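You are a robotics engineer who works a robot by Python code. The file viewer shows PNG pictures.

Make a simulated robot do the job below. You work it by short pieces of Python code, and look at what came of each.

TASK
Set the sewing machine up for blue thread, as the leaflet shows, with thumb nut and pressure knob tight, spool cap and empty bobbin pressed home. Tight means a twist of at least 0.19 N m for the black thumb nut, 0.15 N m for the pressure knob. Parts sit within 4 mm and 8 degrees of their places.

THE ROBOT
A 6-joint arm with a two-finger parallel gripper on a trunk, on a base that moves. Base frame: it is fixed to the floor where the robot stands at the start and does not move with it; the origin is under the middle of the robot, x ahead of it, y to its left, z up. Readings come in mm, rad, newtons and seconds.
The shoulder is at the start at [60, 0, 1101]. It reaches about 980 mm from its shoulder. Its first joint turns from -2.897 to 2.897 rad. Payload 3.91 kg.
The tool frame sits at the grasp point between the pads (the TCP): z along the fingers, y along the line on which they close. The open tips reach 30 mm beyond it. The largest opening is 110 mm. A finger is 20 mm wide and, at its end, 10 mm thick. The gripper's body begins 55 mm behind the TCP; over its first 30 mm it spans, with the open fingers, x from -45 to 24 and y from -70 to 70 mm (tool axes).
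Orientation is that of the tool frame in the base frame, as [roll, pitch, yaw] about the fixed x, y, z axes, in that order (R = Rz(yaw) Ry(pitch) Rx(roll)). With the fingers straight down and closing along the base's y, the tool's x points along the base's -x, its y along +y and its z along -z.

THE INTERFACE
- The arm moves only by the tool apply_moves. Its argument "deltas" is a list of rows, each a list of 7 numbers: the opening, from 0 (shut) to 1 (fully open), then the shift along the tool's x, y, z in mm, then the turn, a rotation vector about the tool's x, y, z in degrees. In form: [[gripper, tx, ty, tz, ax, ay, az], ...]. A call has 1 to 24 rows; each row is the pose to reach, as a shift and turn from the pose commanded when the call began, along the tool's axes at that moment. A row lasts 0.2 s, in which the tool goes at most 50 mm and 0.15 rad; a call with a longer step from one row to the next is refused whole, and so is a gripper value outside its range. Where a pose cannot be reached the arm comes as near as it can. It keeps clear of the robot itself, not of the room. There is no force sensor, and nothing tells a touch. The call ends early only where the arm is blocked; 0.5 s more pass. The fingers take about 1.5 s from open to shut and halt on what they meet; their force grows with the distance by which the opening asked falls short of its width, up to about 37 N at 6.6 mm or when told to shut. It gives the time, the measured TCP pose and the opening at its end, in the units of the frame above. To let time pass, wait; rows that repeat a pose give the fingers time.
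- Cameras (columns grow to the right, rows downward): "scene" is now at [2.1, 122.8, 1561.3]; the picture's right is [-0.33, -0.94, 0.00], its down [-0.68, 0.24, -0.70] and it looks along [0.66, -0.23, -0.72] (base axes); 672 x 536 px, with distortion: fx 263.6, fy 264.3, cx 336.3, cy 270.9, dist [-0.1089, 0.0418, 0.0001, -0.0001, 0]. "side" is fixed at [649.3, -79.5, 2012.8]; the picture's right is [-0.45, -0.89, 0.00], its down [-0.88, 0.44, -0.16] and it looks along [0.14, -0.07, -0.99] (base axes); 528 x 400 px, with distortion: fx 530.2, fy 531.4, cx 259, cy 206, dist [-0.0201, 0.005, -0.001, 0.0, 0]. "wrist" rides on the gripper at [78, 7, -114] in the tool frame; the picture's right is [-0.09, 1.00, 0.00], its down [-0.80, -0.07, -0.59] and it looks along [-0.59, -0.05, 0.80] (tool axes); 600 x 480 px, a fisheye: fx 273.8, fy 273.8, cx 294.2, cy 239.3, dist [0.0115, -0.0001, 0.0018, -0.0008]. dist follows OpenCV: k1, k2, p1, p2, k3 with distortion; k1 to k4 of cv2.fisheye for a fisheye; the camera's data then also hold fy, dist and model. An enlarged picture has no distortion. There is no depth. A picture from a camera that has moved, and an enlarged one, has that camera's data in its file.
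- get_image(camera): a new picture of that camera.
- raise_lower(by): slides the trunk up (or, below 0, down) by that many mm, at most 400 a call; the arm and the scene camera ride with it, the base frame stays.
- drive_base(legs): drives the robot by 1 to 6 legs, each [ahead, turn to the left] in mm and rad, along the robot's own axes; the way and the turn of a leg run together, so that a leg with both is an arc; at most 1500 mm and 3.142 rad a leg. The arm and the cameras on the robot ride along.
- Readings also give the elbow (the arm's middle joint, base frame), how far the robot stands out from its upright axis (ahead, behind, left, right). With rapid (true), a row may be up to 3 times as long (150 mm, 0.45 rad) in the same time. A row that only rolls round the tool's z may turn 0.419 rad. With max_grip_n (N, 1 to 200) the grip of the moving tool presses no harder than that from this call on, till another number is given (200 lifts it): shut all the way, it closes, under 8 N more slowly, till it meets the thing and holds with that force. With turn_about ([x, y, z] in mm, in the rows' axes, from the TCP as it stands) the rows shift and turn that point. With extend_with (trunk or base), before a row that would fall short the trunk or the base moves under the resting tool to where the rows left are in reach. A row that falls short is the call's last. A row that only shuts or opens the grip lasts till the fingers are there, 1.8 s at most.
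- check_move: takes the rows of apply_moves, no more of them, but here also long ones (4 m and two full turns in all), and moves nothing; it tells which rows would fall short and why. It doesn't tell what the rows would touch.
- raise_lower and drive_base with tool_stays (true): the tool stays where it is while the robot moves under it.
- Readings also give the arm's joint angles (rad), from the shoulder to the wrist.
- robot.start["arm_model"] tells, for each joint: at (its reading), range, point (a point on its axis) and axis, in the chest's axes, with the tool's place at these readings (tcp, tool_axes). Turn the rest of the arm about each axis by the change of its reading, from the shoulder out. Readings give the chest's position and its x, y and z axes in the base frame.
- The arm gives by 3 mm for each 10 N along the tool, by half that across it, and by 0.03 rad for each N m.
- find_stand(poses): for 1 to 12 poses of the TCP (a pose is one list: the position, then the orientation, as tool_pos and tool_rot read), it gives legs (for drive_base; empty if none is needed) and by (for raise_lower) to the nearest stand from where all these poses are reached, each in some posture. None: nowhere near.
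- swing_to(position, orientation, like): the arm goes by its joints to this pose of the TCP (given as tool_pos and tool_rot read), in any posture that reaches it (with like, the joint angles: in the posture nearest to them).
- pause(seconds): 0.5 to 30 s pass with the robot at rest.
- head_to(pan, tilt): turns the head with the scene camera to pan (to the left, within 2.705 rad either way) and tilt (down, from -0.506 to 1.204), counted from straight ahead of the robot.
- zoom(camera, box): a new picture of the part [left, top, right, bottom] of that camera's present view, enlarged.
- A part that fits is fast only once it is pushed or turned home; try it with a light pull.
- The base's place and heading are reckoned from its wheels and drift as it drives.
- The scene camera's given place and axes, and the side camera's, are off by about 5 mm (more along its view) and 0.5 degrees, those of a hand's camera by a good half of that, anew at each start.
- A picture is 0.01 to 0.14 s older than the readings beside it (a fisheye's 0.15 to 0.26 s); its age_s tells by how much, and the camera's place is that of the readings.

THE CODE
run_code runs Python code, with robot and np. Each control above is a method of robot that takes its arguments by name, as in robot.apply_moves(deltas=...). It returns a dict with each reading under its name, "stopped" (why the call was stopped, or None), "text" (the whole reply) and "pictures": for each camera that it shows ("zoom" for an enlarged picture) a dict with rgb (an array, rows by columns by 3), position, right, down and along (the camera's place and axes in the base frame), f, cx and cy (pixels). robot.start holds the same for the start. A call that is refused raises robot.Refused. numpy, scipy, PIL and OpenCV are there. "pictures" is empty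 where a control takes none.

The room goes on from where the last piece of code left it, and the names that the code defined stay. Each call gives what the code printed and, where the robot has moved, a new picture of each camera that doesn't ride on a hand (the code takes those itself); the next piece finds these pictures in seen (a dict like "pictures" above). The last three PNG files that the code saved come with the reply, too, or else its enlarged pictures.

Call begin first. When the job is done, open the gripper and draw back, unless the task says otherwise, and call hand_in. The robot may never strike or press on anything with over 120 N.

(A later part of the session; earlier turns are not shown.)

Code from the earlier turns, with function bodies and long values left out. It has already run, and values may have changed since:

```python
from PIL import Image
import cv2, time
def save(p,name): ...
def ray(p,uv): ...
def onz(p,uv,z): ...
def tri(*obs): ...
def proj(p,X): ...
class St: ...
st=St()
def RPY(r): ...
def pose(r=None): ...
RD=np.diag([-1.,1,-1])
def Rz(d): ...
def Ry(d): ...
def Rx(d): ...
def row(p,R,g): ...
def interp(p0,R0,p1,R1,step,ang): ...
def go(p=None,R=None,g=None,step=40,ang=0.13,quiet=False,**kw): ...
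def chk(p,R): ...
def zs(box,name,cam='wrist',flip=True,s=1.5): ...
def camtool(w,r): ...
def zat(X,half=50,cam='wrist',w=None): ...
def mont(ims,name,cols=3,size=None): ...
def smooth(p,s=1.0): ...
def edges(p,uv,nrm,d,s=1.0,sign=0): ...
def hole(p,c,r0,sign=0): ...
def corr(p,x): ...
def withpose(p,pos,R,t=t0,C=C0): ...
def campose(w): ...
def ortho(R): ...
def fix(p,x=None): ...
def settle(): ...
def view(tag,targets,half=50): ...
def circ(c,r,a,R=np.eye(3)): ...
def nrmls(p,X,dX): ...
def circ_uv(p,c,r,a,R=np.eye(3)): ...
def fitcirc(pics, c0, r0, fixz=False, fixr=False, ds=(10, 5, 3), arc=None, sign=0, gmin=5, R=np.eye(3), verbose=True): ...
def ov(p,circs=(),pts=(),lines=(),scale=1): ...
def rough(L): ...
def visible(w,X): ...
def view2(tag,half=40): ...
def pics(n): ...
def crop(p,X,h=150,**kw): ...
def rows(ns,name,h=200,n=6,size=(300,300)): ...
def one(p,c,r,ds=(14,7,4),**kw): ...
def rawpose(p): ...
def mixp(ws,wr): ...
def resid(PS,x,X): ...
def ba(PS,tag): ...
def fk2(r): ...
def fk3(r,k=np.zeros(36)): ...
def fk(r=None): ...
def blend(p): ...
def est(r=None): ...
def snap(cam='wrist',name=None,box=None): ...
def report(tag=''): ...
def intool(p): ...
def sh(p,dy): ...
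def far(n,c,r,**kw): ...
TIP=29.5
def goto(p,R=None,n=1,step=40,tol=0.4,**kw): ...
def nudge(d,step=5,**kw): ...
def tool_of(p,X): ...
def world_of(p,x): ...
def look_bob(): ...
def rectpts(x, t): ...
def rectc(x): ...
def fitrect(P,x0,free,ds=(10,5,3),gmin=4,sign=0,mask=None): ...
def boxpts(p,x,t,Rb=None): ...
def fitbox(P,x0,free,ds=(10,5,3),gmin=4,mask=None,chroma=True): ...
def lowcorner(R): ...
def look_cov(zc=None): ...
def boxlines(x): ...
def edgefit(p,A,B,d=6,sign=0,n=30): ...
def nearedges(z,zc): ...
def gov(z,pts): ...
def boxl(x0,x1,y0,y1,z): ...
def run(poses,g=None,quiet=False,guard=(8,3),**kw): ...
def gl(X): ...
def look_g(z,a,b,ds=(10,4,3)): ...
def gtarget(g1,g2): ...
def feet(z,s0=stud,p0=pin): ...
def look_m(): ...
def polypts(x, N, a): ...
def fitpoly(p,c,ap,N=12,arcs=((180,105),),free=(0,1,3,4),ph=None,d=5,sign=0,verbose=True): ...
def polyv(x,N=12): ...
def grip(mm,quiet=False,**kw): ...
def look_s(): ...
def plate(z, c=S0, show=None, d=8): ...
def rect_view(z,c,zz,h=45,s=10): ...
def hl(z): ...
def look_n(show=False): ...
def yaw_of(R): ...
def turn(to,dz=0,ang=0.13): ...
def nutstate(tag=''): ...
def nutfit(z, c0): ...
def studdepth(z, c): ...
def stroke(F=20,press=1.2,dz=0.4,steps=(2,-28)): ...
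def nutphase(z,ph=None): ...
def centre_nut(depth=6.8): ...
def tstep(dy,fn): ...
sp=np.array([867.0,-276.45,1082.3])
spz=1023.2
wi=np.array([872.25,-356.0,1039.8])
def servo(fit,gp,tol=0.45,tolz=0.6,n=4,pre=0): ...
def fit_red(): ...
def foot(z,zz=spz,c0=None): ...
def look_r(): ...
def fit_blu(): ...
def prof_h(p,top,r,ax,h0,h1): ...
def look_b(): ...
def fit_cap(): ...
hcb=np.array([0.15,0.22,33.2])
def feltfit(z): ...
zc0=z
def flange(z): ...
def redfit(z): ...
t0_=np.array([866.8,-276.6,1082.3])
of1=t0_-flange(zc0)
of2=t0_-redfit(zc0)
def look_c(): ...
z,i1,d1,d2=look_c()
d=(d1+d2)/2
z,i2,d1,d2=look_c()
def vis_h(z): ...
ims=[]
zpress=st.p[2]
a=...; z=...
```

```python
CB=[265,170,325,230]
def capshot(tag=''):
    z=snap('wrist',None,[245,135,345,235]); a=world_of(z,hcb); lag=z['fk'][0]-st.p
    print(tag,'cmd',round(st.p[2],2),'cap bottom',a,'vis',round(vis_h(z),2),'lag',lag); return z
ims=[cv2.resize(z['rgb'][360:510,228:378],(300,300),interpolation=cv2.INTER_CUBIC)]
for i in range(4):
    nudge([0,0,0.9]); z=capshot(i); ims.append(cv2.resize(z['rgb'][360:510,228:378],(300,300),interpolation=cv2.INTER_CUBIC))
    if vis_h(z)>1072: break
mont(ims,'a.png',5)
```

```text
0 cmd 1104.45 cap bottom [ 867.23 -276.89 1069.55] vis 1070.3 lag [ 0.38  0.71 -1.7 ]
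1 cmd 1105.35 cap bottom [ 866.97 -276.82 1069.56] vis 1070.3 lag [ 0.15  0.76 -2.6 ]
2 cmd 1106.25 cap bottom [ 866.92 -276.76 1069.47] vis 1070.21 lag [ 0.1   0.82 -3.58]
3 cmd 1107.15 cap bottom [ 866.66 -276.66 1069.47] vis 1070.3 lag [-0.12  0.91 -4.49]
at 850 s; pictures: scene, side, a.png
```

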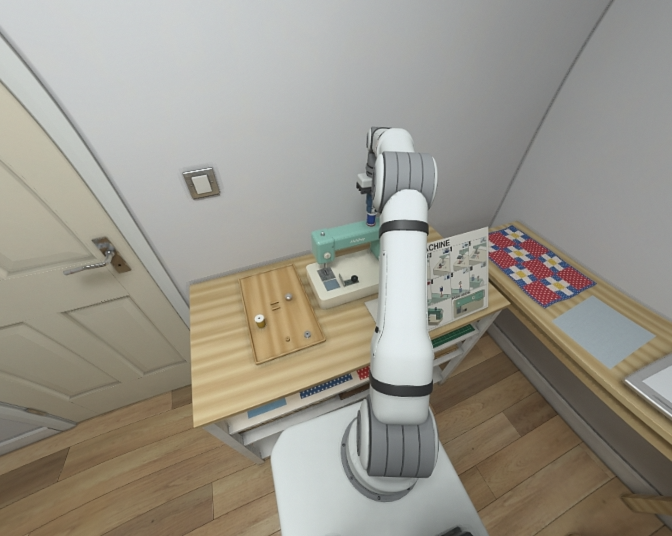

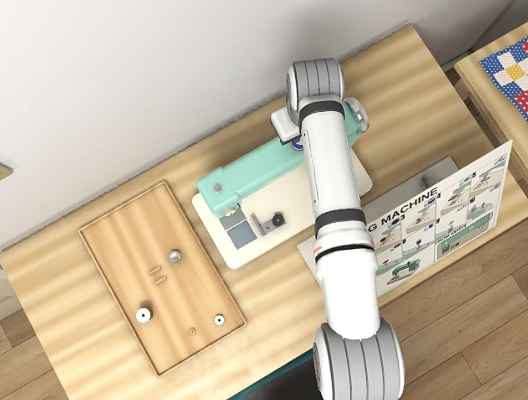

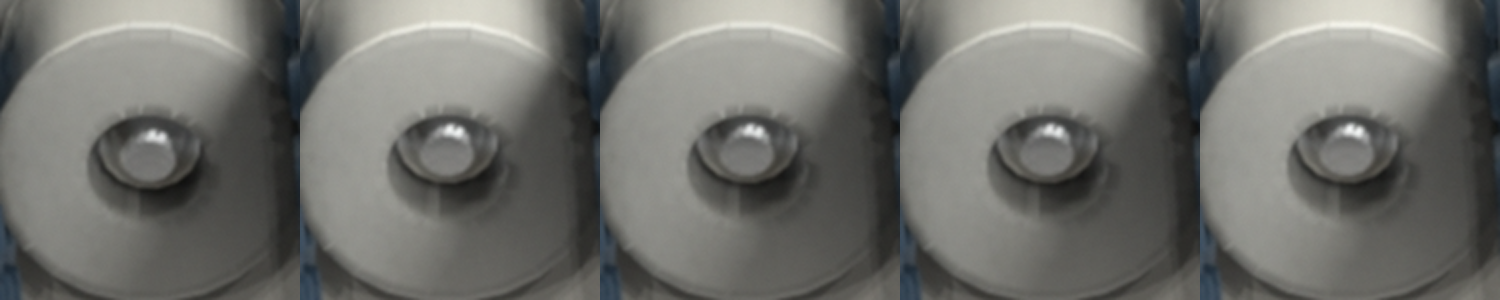

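```python
nudge([0,0,zpress+0.5-st.p[2]],step=2); z=capshot('pressed'); a0=z['rgb']
nudge([0,0,4.8],step=2); z=capshot('eased')
grip(42)
nudge([0,0,20],step=6)
z=zat(np.r_[sp[:2],1075],50); save(z,'a.png')
c,_=fitcirc([z],np.r_[sp[:2],1082],7.9,fixz=True,arc=(180,100),ds=(8,4,3)); c3,_=fitcirc([z],c-[0,0,10.5],17.9,fixr=True,ds=(8,4,3),arc=(180,100))
nudge([0,0,30],step=15)
go([800,-200,1160],quiet=True); go([700,0,1100],quiet=True); settle()
zz=zat(np.r_[sp[:2],1050],25,'scene'); save(zz,'b.png')
```

```text
pressed cmd 1096.25 cap bottom [ 867.69 -276.94 1069.19] vis 1070.21 lag [0.68 0.71 6.14]
eased cmd 1101.05 cap bottom [ 867.16 -276.85 1069.15] vis 1070.27 lag [0.25 0.75 1.3 ]
width 41.8
circ [ 868.23 -276.79 1082.  ] d 16.15 res [0.22] n [50]
circ [ 867.32 -276.68 1072.8 ] d 35.8 res [0.5] n [50]
at 861 s; pictures: scene, side, a.png, b.png
```

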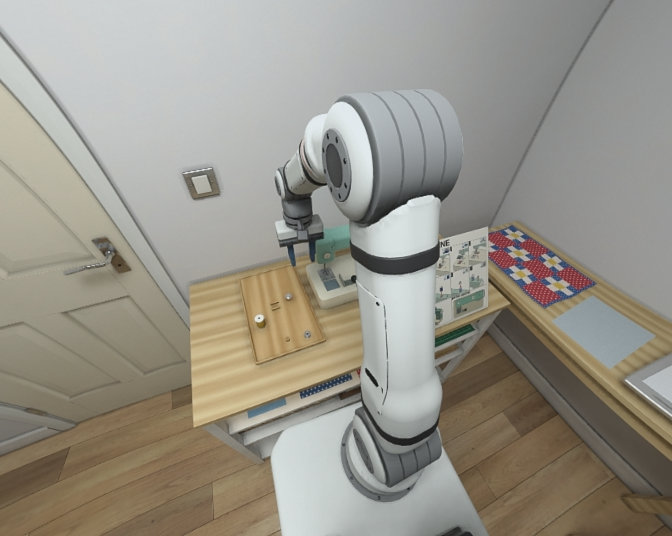

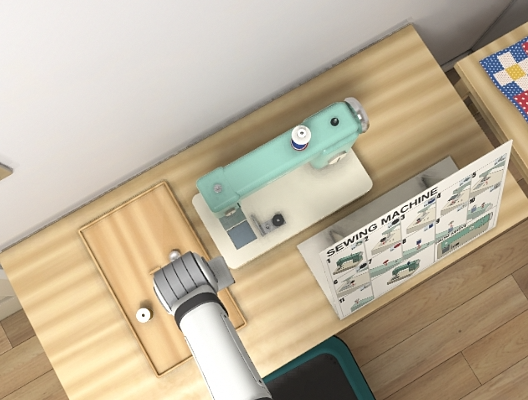

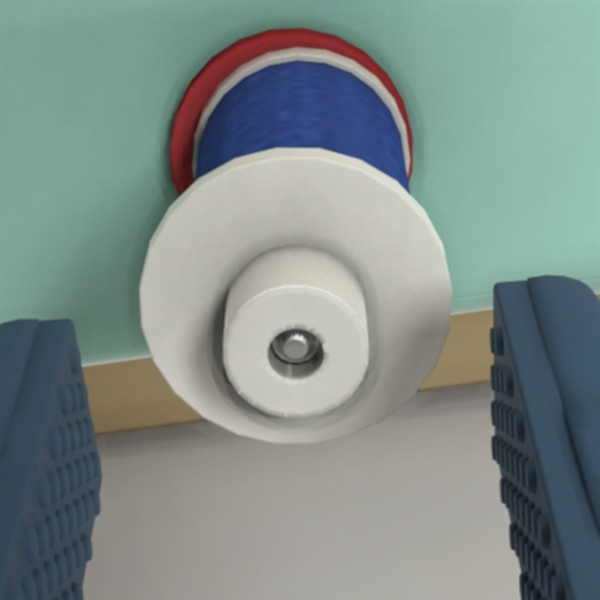

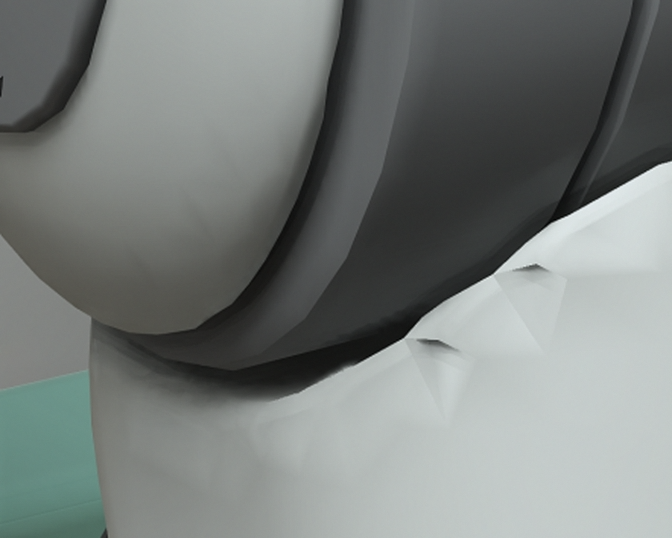

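```python
Rs=Rz(-90)@Ry(-60)@RD
go([800,-100,1200],Rz(-45)@Ry(-30)@RD,quiet=True)
chk([867,-205,1112],Rs)
go([867,-170,1170],Rs,quiet=True); go([867,-205,1112],Rs,quiet=True,step=20); settle(); report()
z=zat(np.r_[sp[:2],1055],50); zside=z
Image.fromarray(ov(z,scale=2)).rotate(180).save('a.png')
```

```text
every row is in reach
 t 866.3 est [ 867.27 -205.13 1109.8 ] err [ 0.27 -0.13 -2.2 ] rerr [-0.13 -0.02  0.05] w 41.8 j6 2.073
at 866 s; pictures: scene, side, a.png
```

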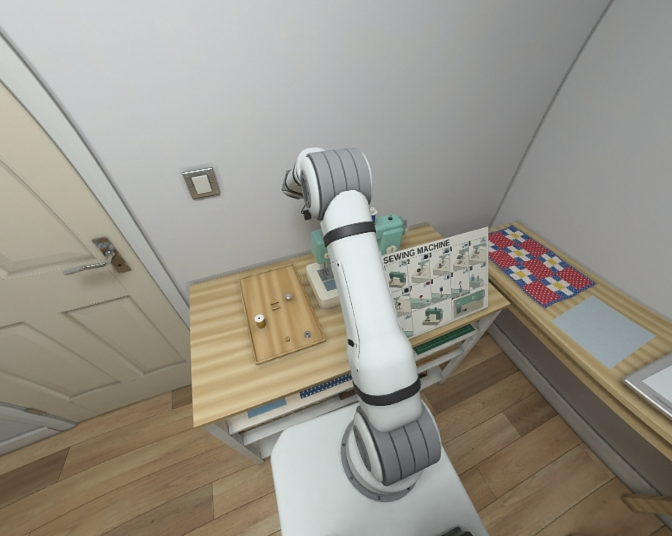

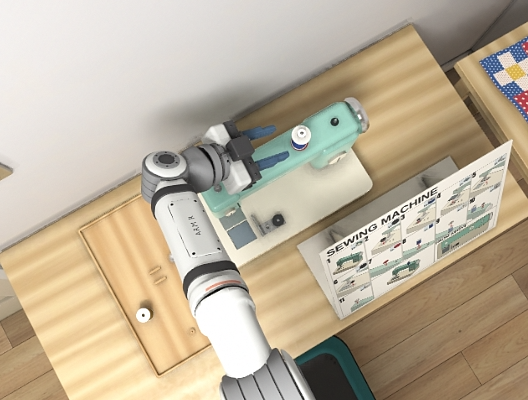

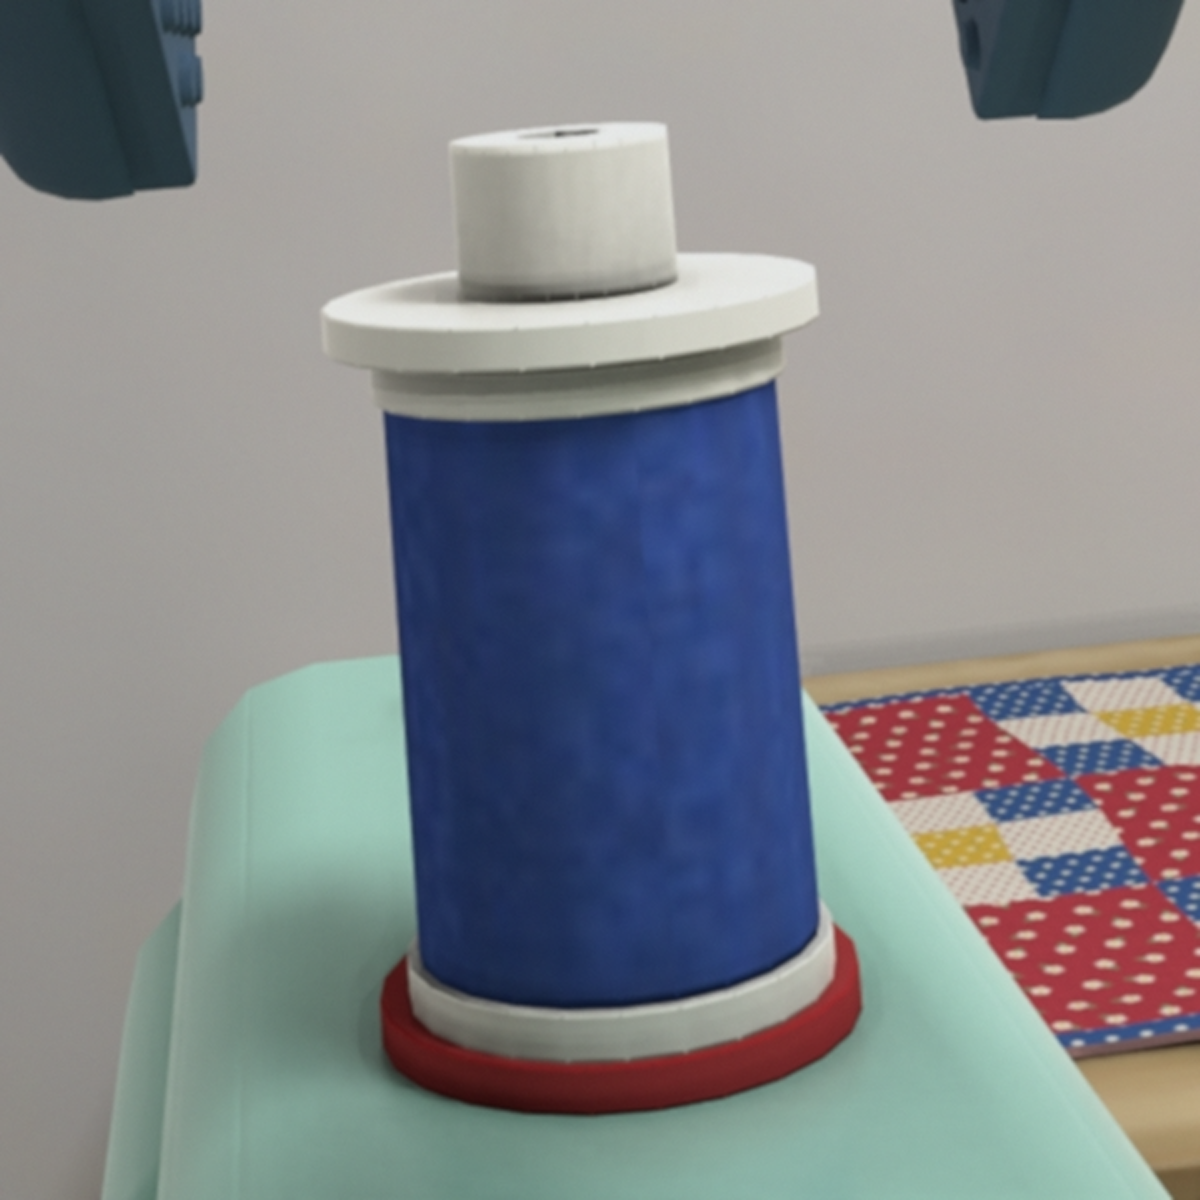

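```python
go([867,-170,1170],quiet=True,step=20); go([860,-230,1170],RD,quiet=True)
grip(30)
capt=np.r_[867.0,-276.6,1083.3]
goto(capt+[0,0,15]-RD@[0,0.2,19.5],RD,step=15,n=0)
def fit_cap2():
    z=zat(capt,50); return z,fitcirc([z],capt,8.0,fixz=True,fixr=True,arc=(180,60),ds=(12,5,3),verbose=False)[0]
z0,c=servo(fit_cap2,np.array([0,0.2,19.6]),tol=0.6,n=4)
grip(0,max_grip_n=200)
ims=[]
def capcrop(z): return cv2.resize(z['rgb'][150:550,100:500],(450,450),interpolation=cv2.INTER_CUBIC)
z=capshot('start'); ims.append(capcrop(z)); zstart=st.p[2]; v0=vis_h(z)
for dz in (-4,-4,-2,-2,-2,-2):
    run(interp(st.p,st.R,st.p+[0,0,dz],st.R,2,.1),quiet=True,guard=(22,3)); st.r=robot.pause(seconds=1.0)
    z=capshot(round(st.p[2]-zstart)); ims.append(capcrop(z))
    if vis_h(z)<v0-1.6 and st.p[2]-zstart<-7: break
mont(ims,'a.png',4)
```

```text
width 30.0
goto err [-1.35 -0.68  0.21] rerr [-0.22 -0.02 -0.24] j6 -0.356
 servo [  1.92   1.17 -15.03]
 servo [-0.94 -1.12 -0.07]
 servo [ 0.08 -0.47  0.06]
width 14.8
start cmd 1104.71 cap bottom [ 867.43 -276.69 1069.25] vis 1070.45 lag [ 0.03  0.57 -2.26]
-4 cmd 1100.71 cap bottom [ 867.75 -276.66 1069.26] vis 1070.42 lag [0.28 0.6  1.75]
-8 cmd 1096.71 cap bottom [ 868.11 -276.81 1068.79] vis 1070.37 lag [0.58 0.47 5.28]
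-10 cmd 1094.71 cap bottom [ 868.03 -276.94 1068.74] vis 1070.43 lag [0.46 0.39 7.23]
-12 cmd 1092.71 cap bottom [ 868.23 -276.69 1068.53] vis 1070.43 lag [0.61 0.67 9.02]
-14 cmd 1090.71 cap bottom [ 868.75 -276.   1068.53] vis 1070.39 lag [ 1.09  1.36 11.02]
-16 cmd 1088.71 cap bottom [ 868.49 -276.71 1068.11] vis 1070.24 lag [ 0.73  0.64 12.59]
at 886 s; pictures: scene, side, a.png
```

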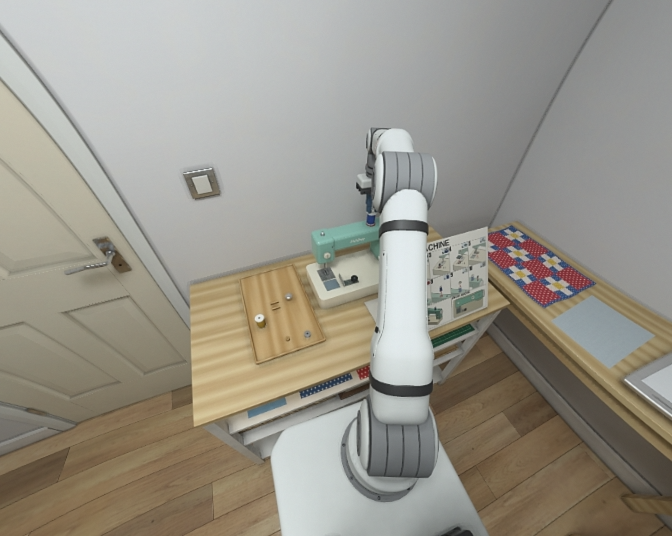

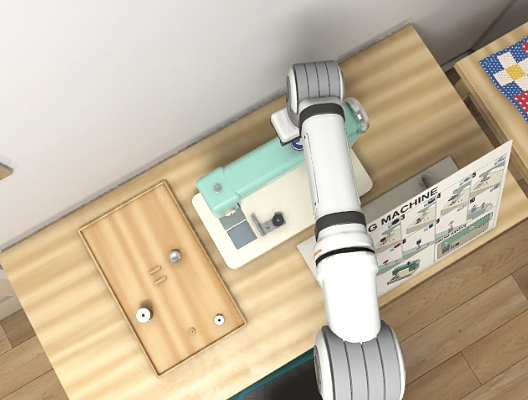

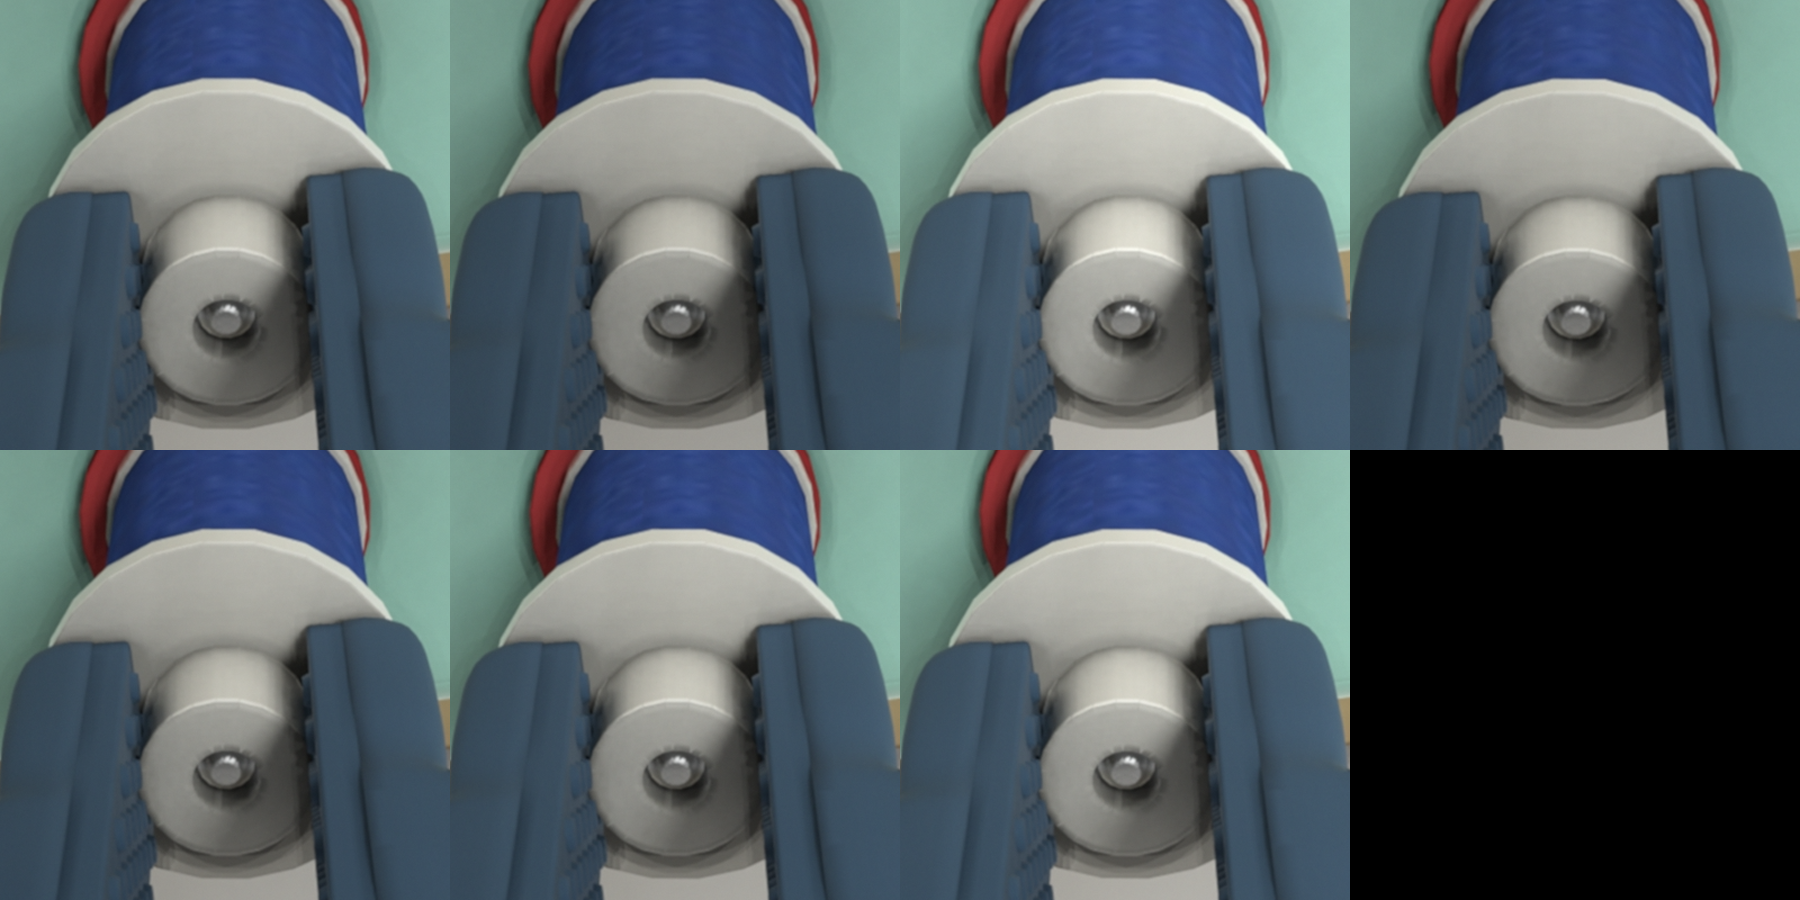

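```python
run(interp(st.p,st.R,np.r_[st.p[:2],zstart-0.5],st.R,3,.1),quiet=True,guard=(22,3)); settle(); capshot('eased')
grip(42)
nudge([0,0,50],step=12)
go([780,-100,1170],quiet=True); go([660,20,1050],quiet=True)
grip(32)
emp=np.array([631.4,25.3,816.4])
goto(emp+[0,0,25]-RD@[0,0.2,TIP-10],RD,step=30,n=0)
z=zat(emp,45); c1,r1=fitcirc([z],emp,3.1,fixz=True,sign=1,ds=(14,5,3)); c2,r2=fitcirc([z],c1,10.2,fixz=True,ds=(5,3),arc=(180,90)); c3,r3=fitcirc([z],c1-[0,0,11],r2,fixr=True,fixz=True,ds=(8,4,3),arc=(0,60))
Image.fromarray(ov(z,[(c1,r1),(c2,r2),(c3,r3)],scale=1.5)).save('a.png')
```

```text
eased cmd 1104.21 cap bottom [ 867.53 -276.39 1069.67] vis 1070.37 lag [ 0.04  0.86 -1.34]
width 41.6
width 32.0
goto err [-0.29 -0.65 -1.98] rerr [-0.29 -0.2  -0.3 ] j6 0.19
circ [631.79  25.51 816.4 ] d 6.15 res [0.09] n [90]
circ [631.82  25.51 816.4 ] d 20.49 res [0.16] n [45]
circ [632.01  25.5  805.4 ] d 20.49 res [0.22] n [30]
at 898 s; pictures: scene, side, a.png
```

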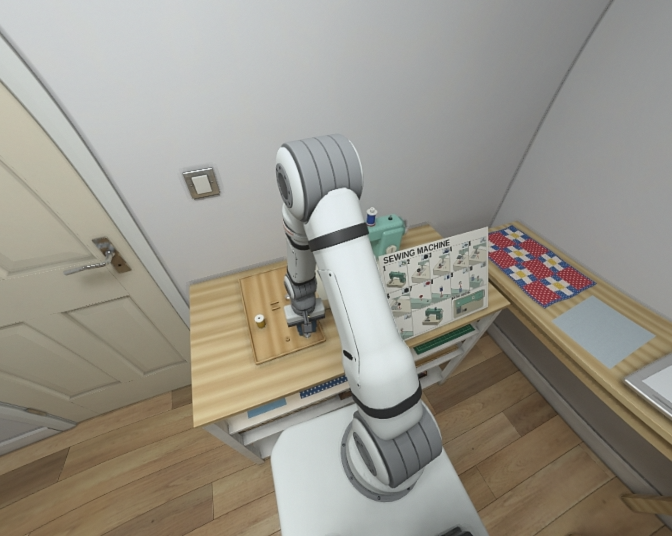

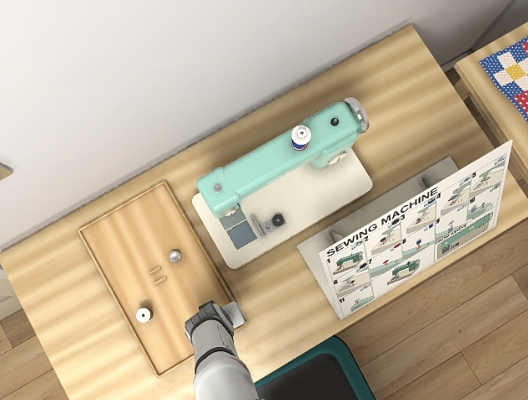

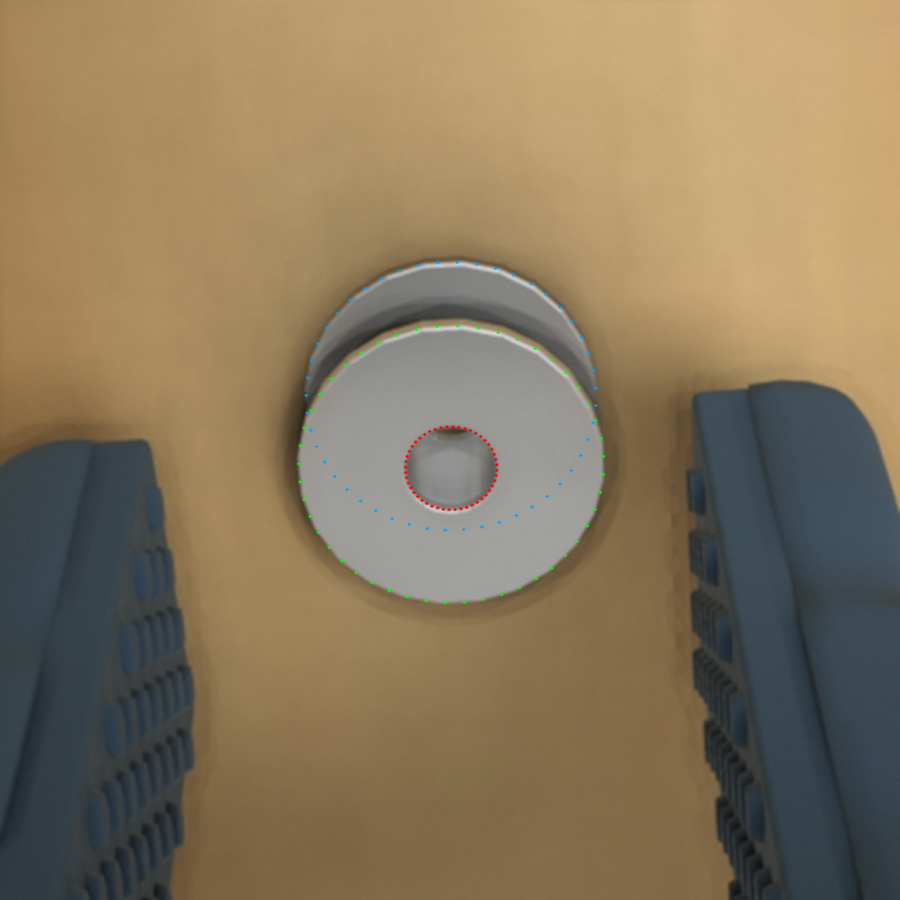

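```python
gp=np.array([0,0.2,TIP-11.2])
def fit_emp():
    z=zat(emp,45); c=fitcirc([z],emp,3.1,fixz=True,sign=1,ds=(14,6,3),verbose=False)[0]
    c2=fitcirc([z],c,10.25,fixr=True,ds=(5,3),arc=(180,95),verbose=False)[0]; return z,(c+c2)/2
servo(fit_emp,gp,pre=3,n=2)
z0,c=servo(fit_emp,gp,tol=0.7,tolz=0.4,n=4); report()
grip(0,max_grip_n=25)
z1=zat(emp,45); c=fitcirc([z1],emp,3.1,fixz=True,sign=1,ds=(14,6,3))[0]; c2=fitcirc([z1],c,10.25,fixr=True,ds=(5,3),arc=(180,60))[0]; print(tool_of(z1,c),tool_of(z1,c2))
he=tool_of(z1,c)
nudge([0,0,35],step=10)
z2=snap('wrist',None,[250,150,340,240]); a=world_of(z2,he); dn=z2['fk'][1][:,2]
mont([z0['rgb'],ov(z1,[(c,3)]),ov(z2,[(a,3),(a,10.25),(a+11.3*dn,10.25)])],'a.png')
```

```text
servo [  0.78   1.09 -21.45]
 servo [-1.22 -1.39 -0.07]
 servo [-1.22 -1.39 -3.07]
 servo [-1.12 -0.49 -0.84]
 servo [ 0.03  0.19 -0.68]
 servo [-0.04  0.19 -0.51]
 t 902.8 est [631.12  24.89 834.88] err [ 0.55  0.45 -2.79] rerr [-0.22 -0.11 -0.28] w 31.9 j6 0.187
width 19.5
circ [631.53  25.43 816.4 ] d 6.17 res [0.13] n [90]
circ [632.12  25.39 815.62] d 20.5 res [0.22] n [30]
[ 0.    0.21 18.62] [-0.58  0.18 19.41]
at 906 s; pictures: scene, side, a.png
```

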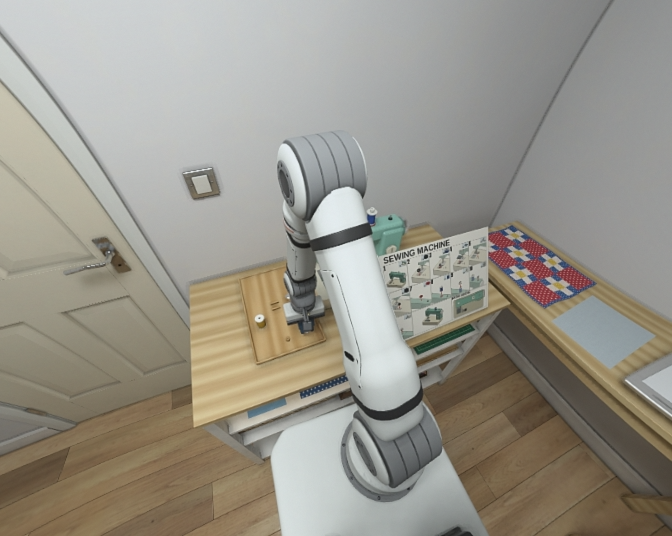

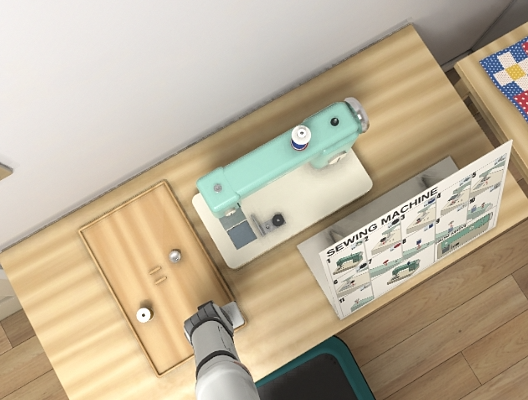

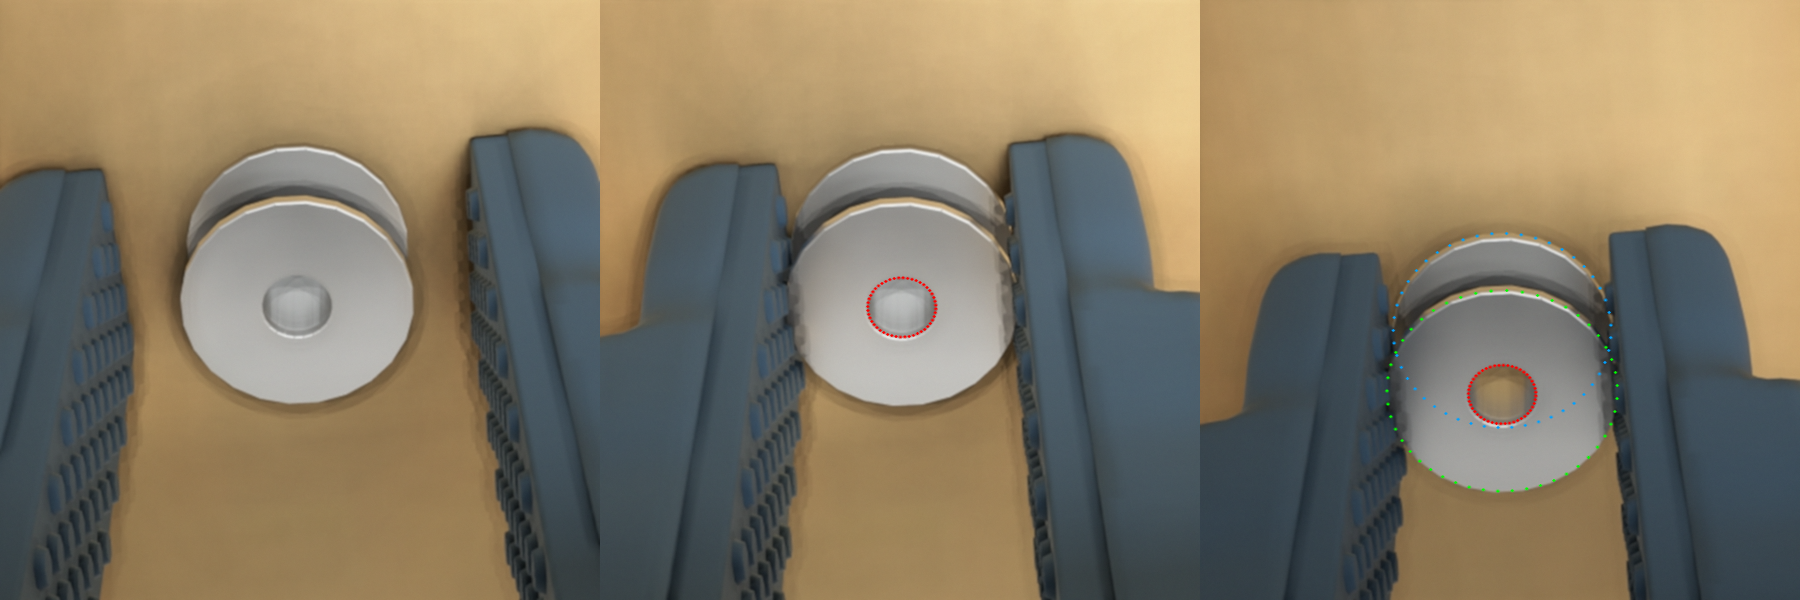

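```python
he=np.array([-0.2,0.2,18.9]); heb=he+[0,0,11.3]
go([660,20,1060],quiet=True,step=30); go([740,-100,1160],quiet=True,step=35); go([820,-350,1150],quiet=True,step=35); go([868,-356,1140],quiet=True,step=25)
goto(wi+[0,0,30]-RD@heb,RD,step=12,n=0)
def collar(z): return fitcirc([z],np.r_[wi[:2],1023],8.0,fixr=True,fixz=True,arc=(0,70),ds=(14,6,3),sign=1,verbose=False)[0]
z=snap('wrist',None,[250,125,340,215]); a=world_of(z,heb); f=collar(z)
t,_=fitcirc([z],np.r_[f[:2],wi[2]],1.3,fixr=True,fixz=True,ds=(5,3,2))
ct,_=fitcirc([z],np.r_[f[:2],1027],8,fixr=True,fixz=True,arc=[(110,25),(-110,25)],ds=(6,3),sign=1)
print(a,f,t,ct); zw0=z
Image.fromarray(ov(z,[(f,8),(t,1.3),(ct,8),(a,10.25)],scale=1.7)).save('a.png')
```

```text
goto err [-0.33 -0.49  0.53] rerr [ 0.01 -0.02 -0.15] j6 -0.461
circ [ 872.82 -356.38 1039.8 ] d 2.6 res [1.16] n [83]
circ [ 871.93 -356.3  1027.  ] d 16.0 res [0.62] n [24]
[ 872.   -356.38 1070.37] [ 872.42 -356.31 1023.  ] [ 872.82 -356.38 1039.8 ] [ 871.93 -356.3  1027.  ]
at 914 s; pictures: scene, side, a.png
```

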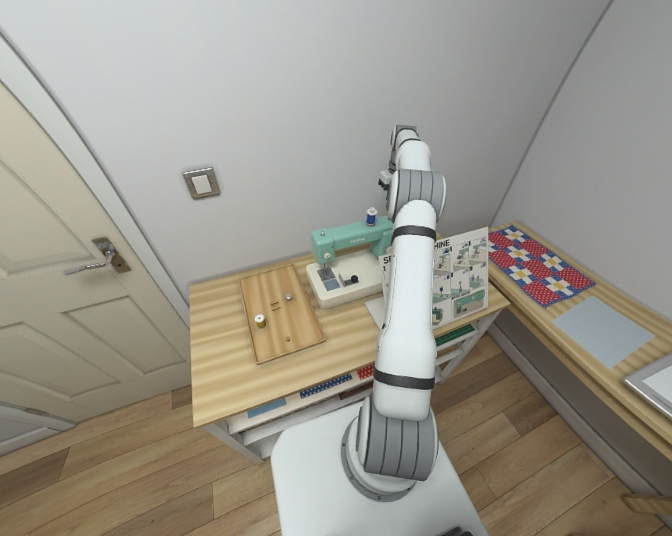

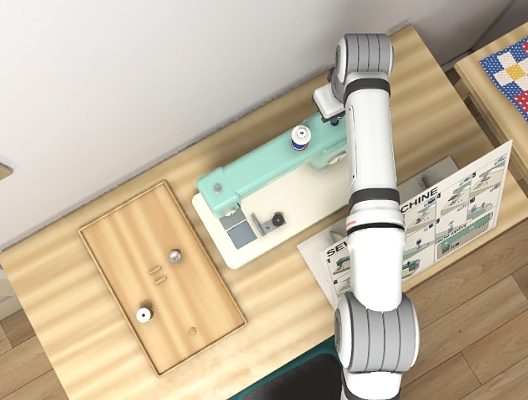

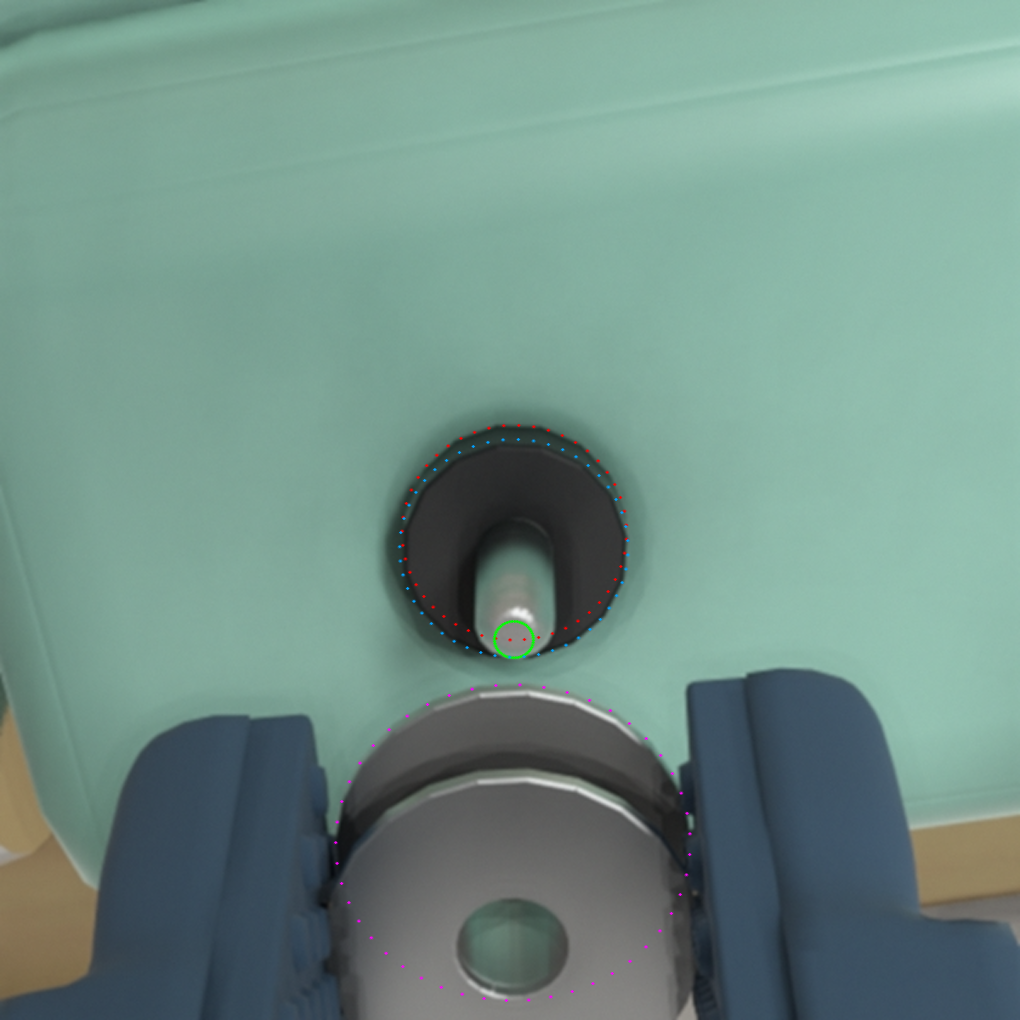

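```python
def look_w():
    z=snap('wrist',None,[250,140,340,230]); a=world_of(z,heb); f=collar(z); print('bobbin',a,'collar-bobbin',f-a,'lag',z['fk'][0]-st.p); return z,f-a,a
nudge([0.3,0.05,1039.8+2.5-a[2]],step=6); z,d,a=look_w()
for i in range(3):
    if np.linalg.norm(d[:2])<0.4: break
    nudge([d[0]*.6,d[1]*.6,0]); z,d,a=look_w()
ims=[z['rgb']]
assert np.linalg.norm(d[:2])<0.9
for i in range(15):
    nudge([0,0,-1.5],step=1.5); z=snap('wrist',None,[250,140,340,230]); a=world_of(z,heb); lag=z['fk'][0]-st.p
    print(i,'bottom',a,'lag',lag); ims.append(z['rgb'])
    if lag[2]>2.5: break
mont(ims,'a.png',6,(300,300))
```

```text
bobbin [ 873.29 -355.48 1041.91] collar-bobbin [ -1.02  -0.99 -18.91] lag [ 0.71  0.79 -2.71]
bobbin [ 872.13 -356.56 1042.73] collar-bobbin [ -0.13  -0.19 -19.73] lag [ 0.17  0.32 -1.89]
0 bottom [ 872.25 -356.49 1041.45] lag [ 0.28  0.37 -1.67]
1 bottom [ 871.52 -355.86 1040.17] lag [-0.46  1.   -1.44]
2 bottom [ 872.08 -356.4  1037.89] lag [ 0.09  0.46 -2.22]
3 bottom [ 872.04 -356.39 1036.05] lag [ 0.07  0.48 -2.57]
4 bottom [ 871.97 -356.25 1034.86] lag [-0.04  0.67 -2.25]
5 bottom [ 871.77 -356.34 1033.07] lag [-0.25  0.55 -2.54]
6 bottom [ 871.8  -356.06 1031.52] lag [-0.18  0.82 -2.6 ]
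7 bottom [ 872.18 -356.32 1029.85] lag [ 0.2   0.52 -2.77]
8 bottom [ 871.97 -356.58 1028.59] lag [-0.    0.28 -2.53]
9 bottom [ 871.78 -356.06 1026.53] lag [-0.16  0.79 -3.08]
10 bottom [ 872.1  -356.74 1026.64] lag [ 0.07  0.13 -1.48]
11 bottom [ 872.34 -356.56 1026.64] lag [0.25 0.3  0.02]
12 bottom [ 872.38 -356.89 1025.57] lag [ 0.35 -0.01  0.46]
13 bottom [ 872.39 -356.91 1025.56] lag [ 0.34 -0.02  1.95]
14 bottom [ 872.11 -356.58 1024.81] lag [0.06 0.32 2.7 ]
at 932 s; pictures: scene, side, a.png
```

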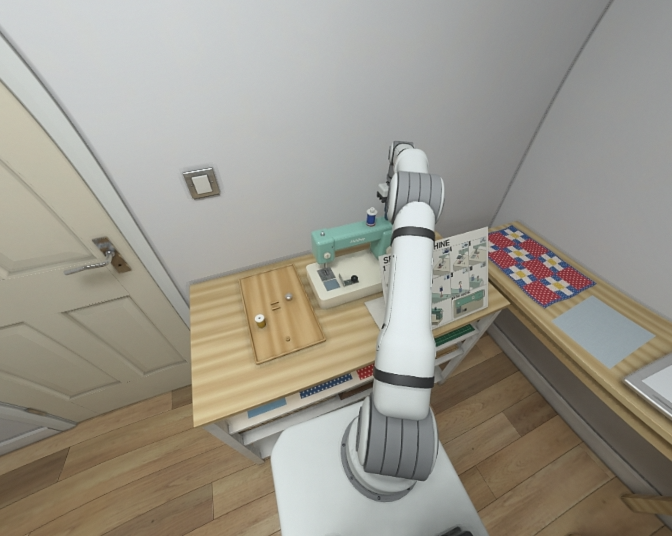

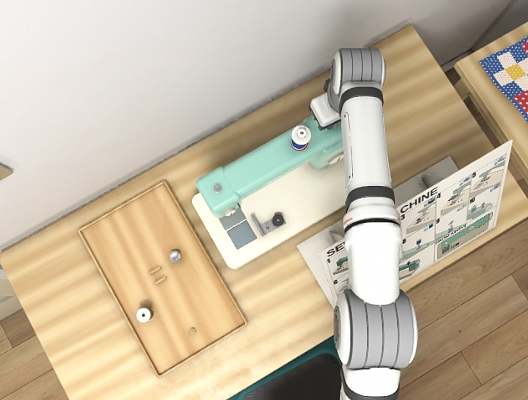

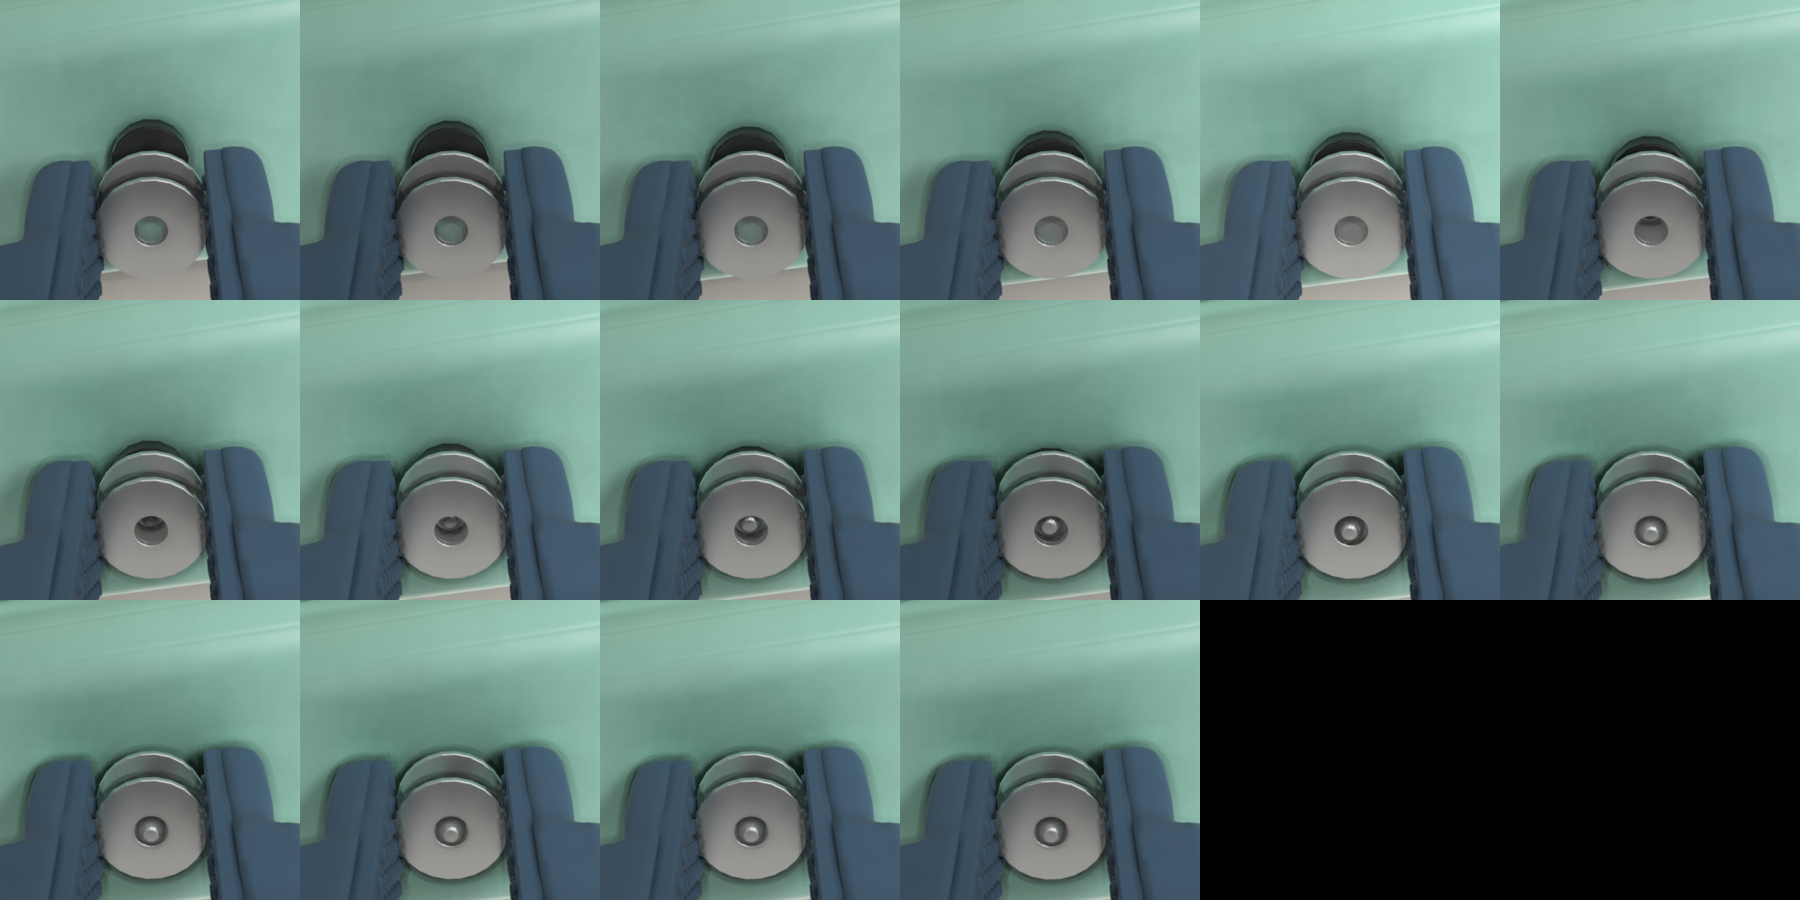

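```python
def wshot(tag=''):
    z=snap('wrist',None,[250,140,340,230]); a=world_of(z,heb); lag=z['fk'][0]-st.p
    print(tag,'cmd',round(st.p[2],2),'bottom',a,'lag',lag); return cv2.resize(z['rgb'][280:580,150:450],(300,300)),lag
ims=[]
run(interp(st.p,st.R,st.p+[0,0,-3],st.R,1.5,.1),quiet=True,guard=(15,3)); st.r=robot.pause(seconds=1.5); ims.append(wshot('press')[0])
nudge([0,0,5.0],step=1.5); ims.append(wshot('ease')[0])
for i in range(10):
    nudge([0,0,0.9]); im,lag=wshot(i); ims.append(im)
    if lag[2]<-4.3: break
mont(ims,'a.png',6)
```

```text
press cmd 1049.32 bottom [ 873.1  -356.91 1023.29] lag [ 0.99 -0.03  4.17]
ease cmd 1054.32 bottom [ 872.2  -356.46 1022.57] lag [ 0.12  0.41 -1.55]
0 cmd 1055.22 bottom [ 872.33 -356.38 1023.41] lag [ 0.22  0.48 -1.6 ]
1 cmd 1056.12 bottom [ 872.25 -356.46 1022.96] lag [ 0.26  0.34 -2.96]
2 cmd 1057.02 bottom [ 872.5  -356.54 1025.58] lag [ 0.52  0.33 -1.23]
3 cmd 1057.92 bottom [ 872.79 -356.75 1026.28] lag [ 0.8   0.14 -1.43]
4 cmd 1058.82 bottom [ 872.79 -356.75 1026.29] lag [ 0.8   0.14 -2.33]
5 cmd 1059.72 bottom [ 873.31 -356.96 1027.52] lag [ 1.3  -0.07 -2.  ]
6 cmd 1060.62 bottom [ 872.7  -356.38 1027.76] lag [ 0.74  0.49 -2.65]
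7 cmd 1061.52 bottom [ 872.59 -356.9  1028.37] lag [ 0.62 -0.03 -2.95]
8 cmd 1062.42 bottom [ 872.47 -356.86 1029.43] lag [ 0.51 -0.   -2.78]
9 cmd 1063.32 bottom [ 872.65 -356.54 1030.01] lag [ 0.71  0.31 -3.1 ]
at 945 s; pictures: scene, side, a.png
```

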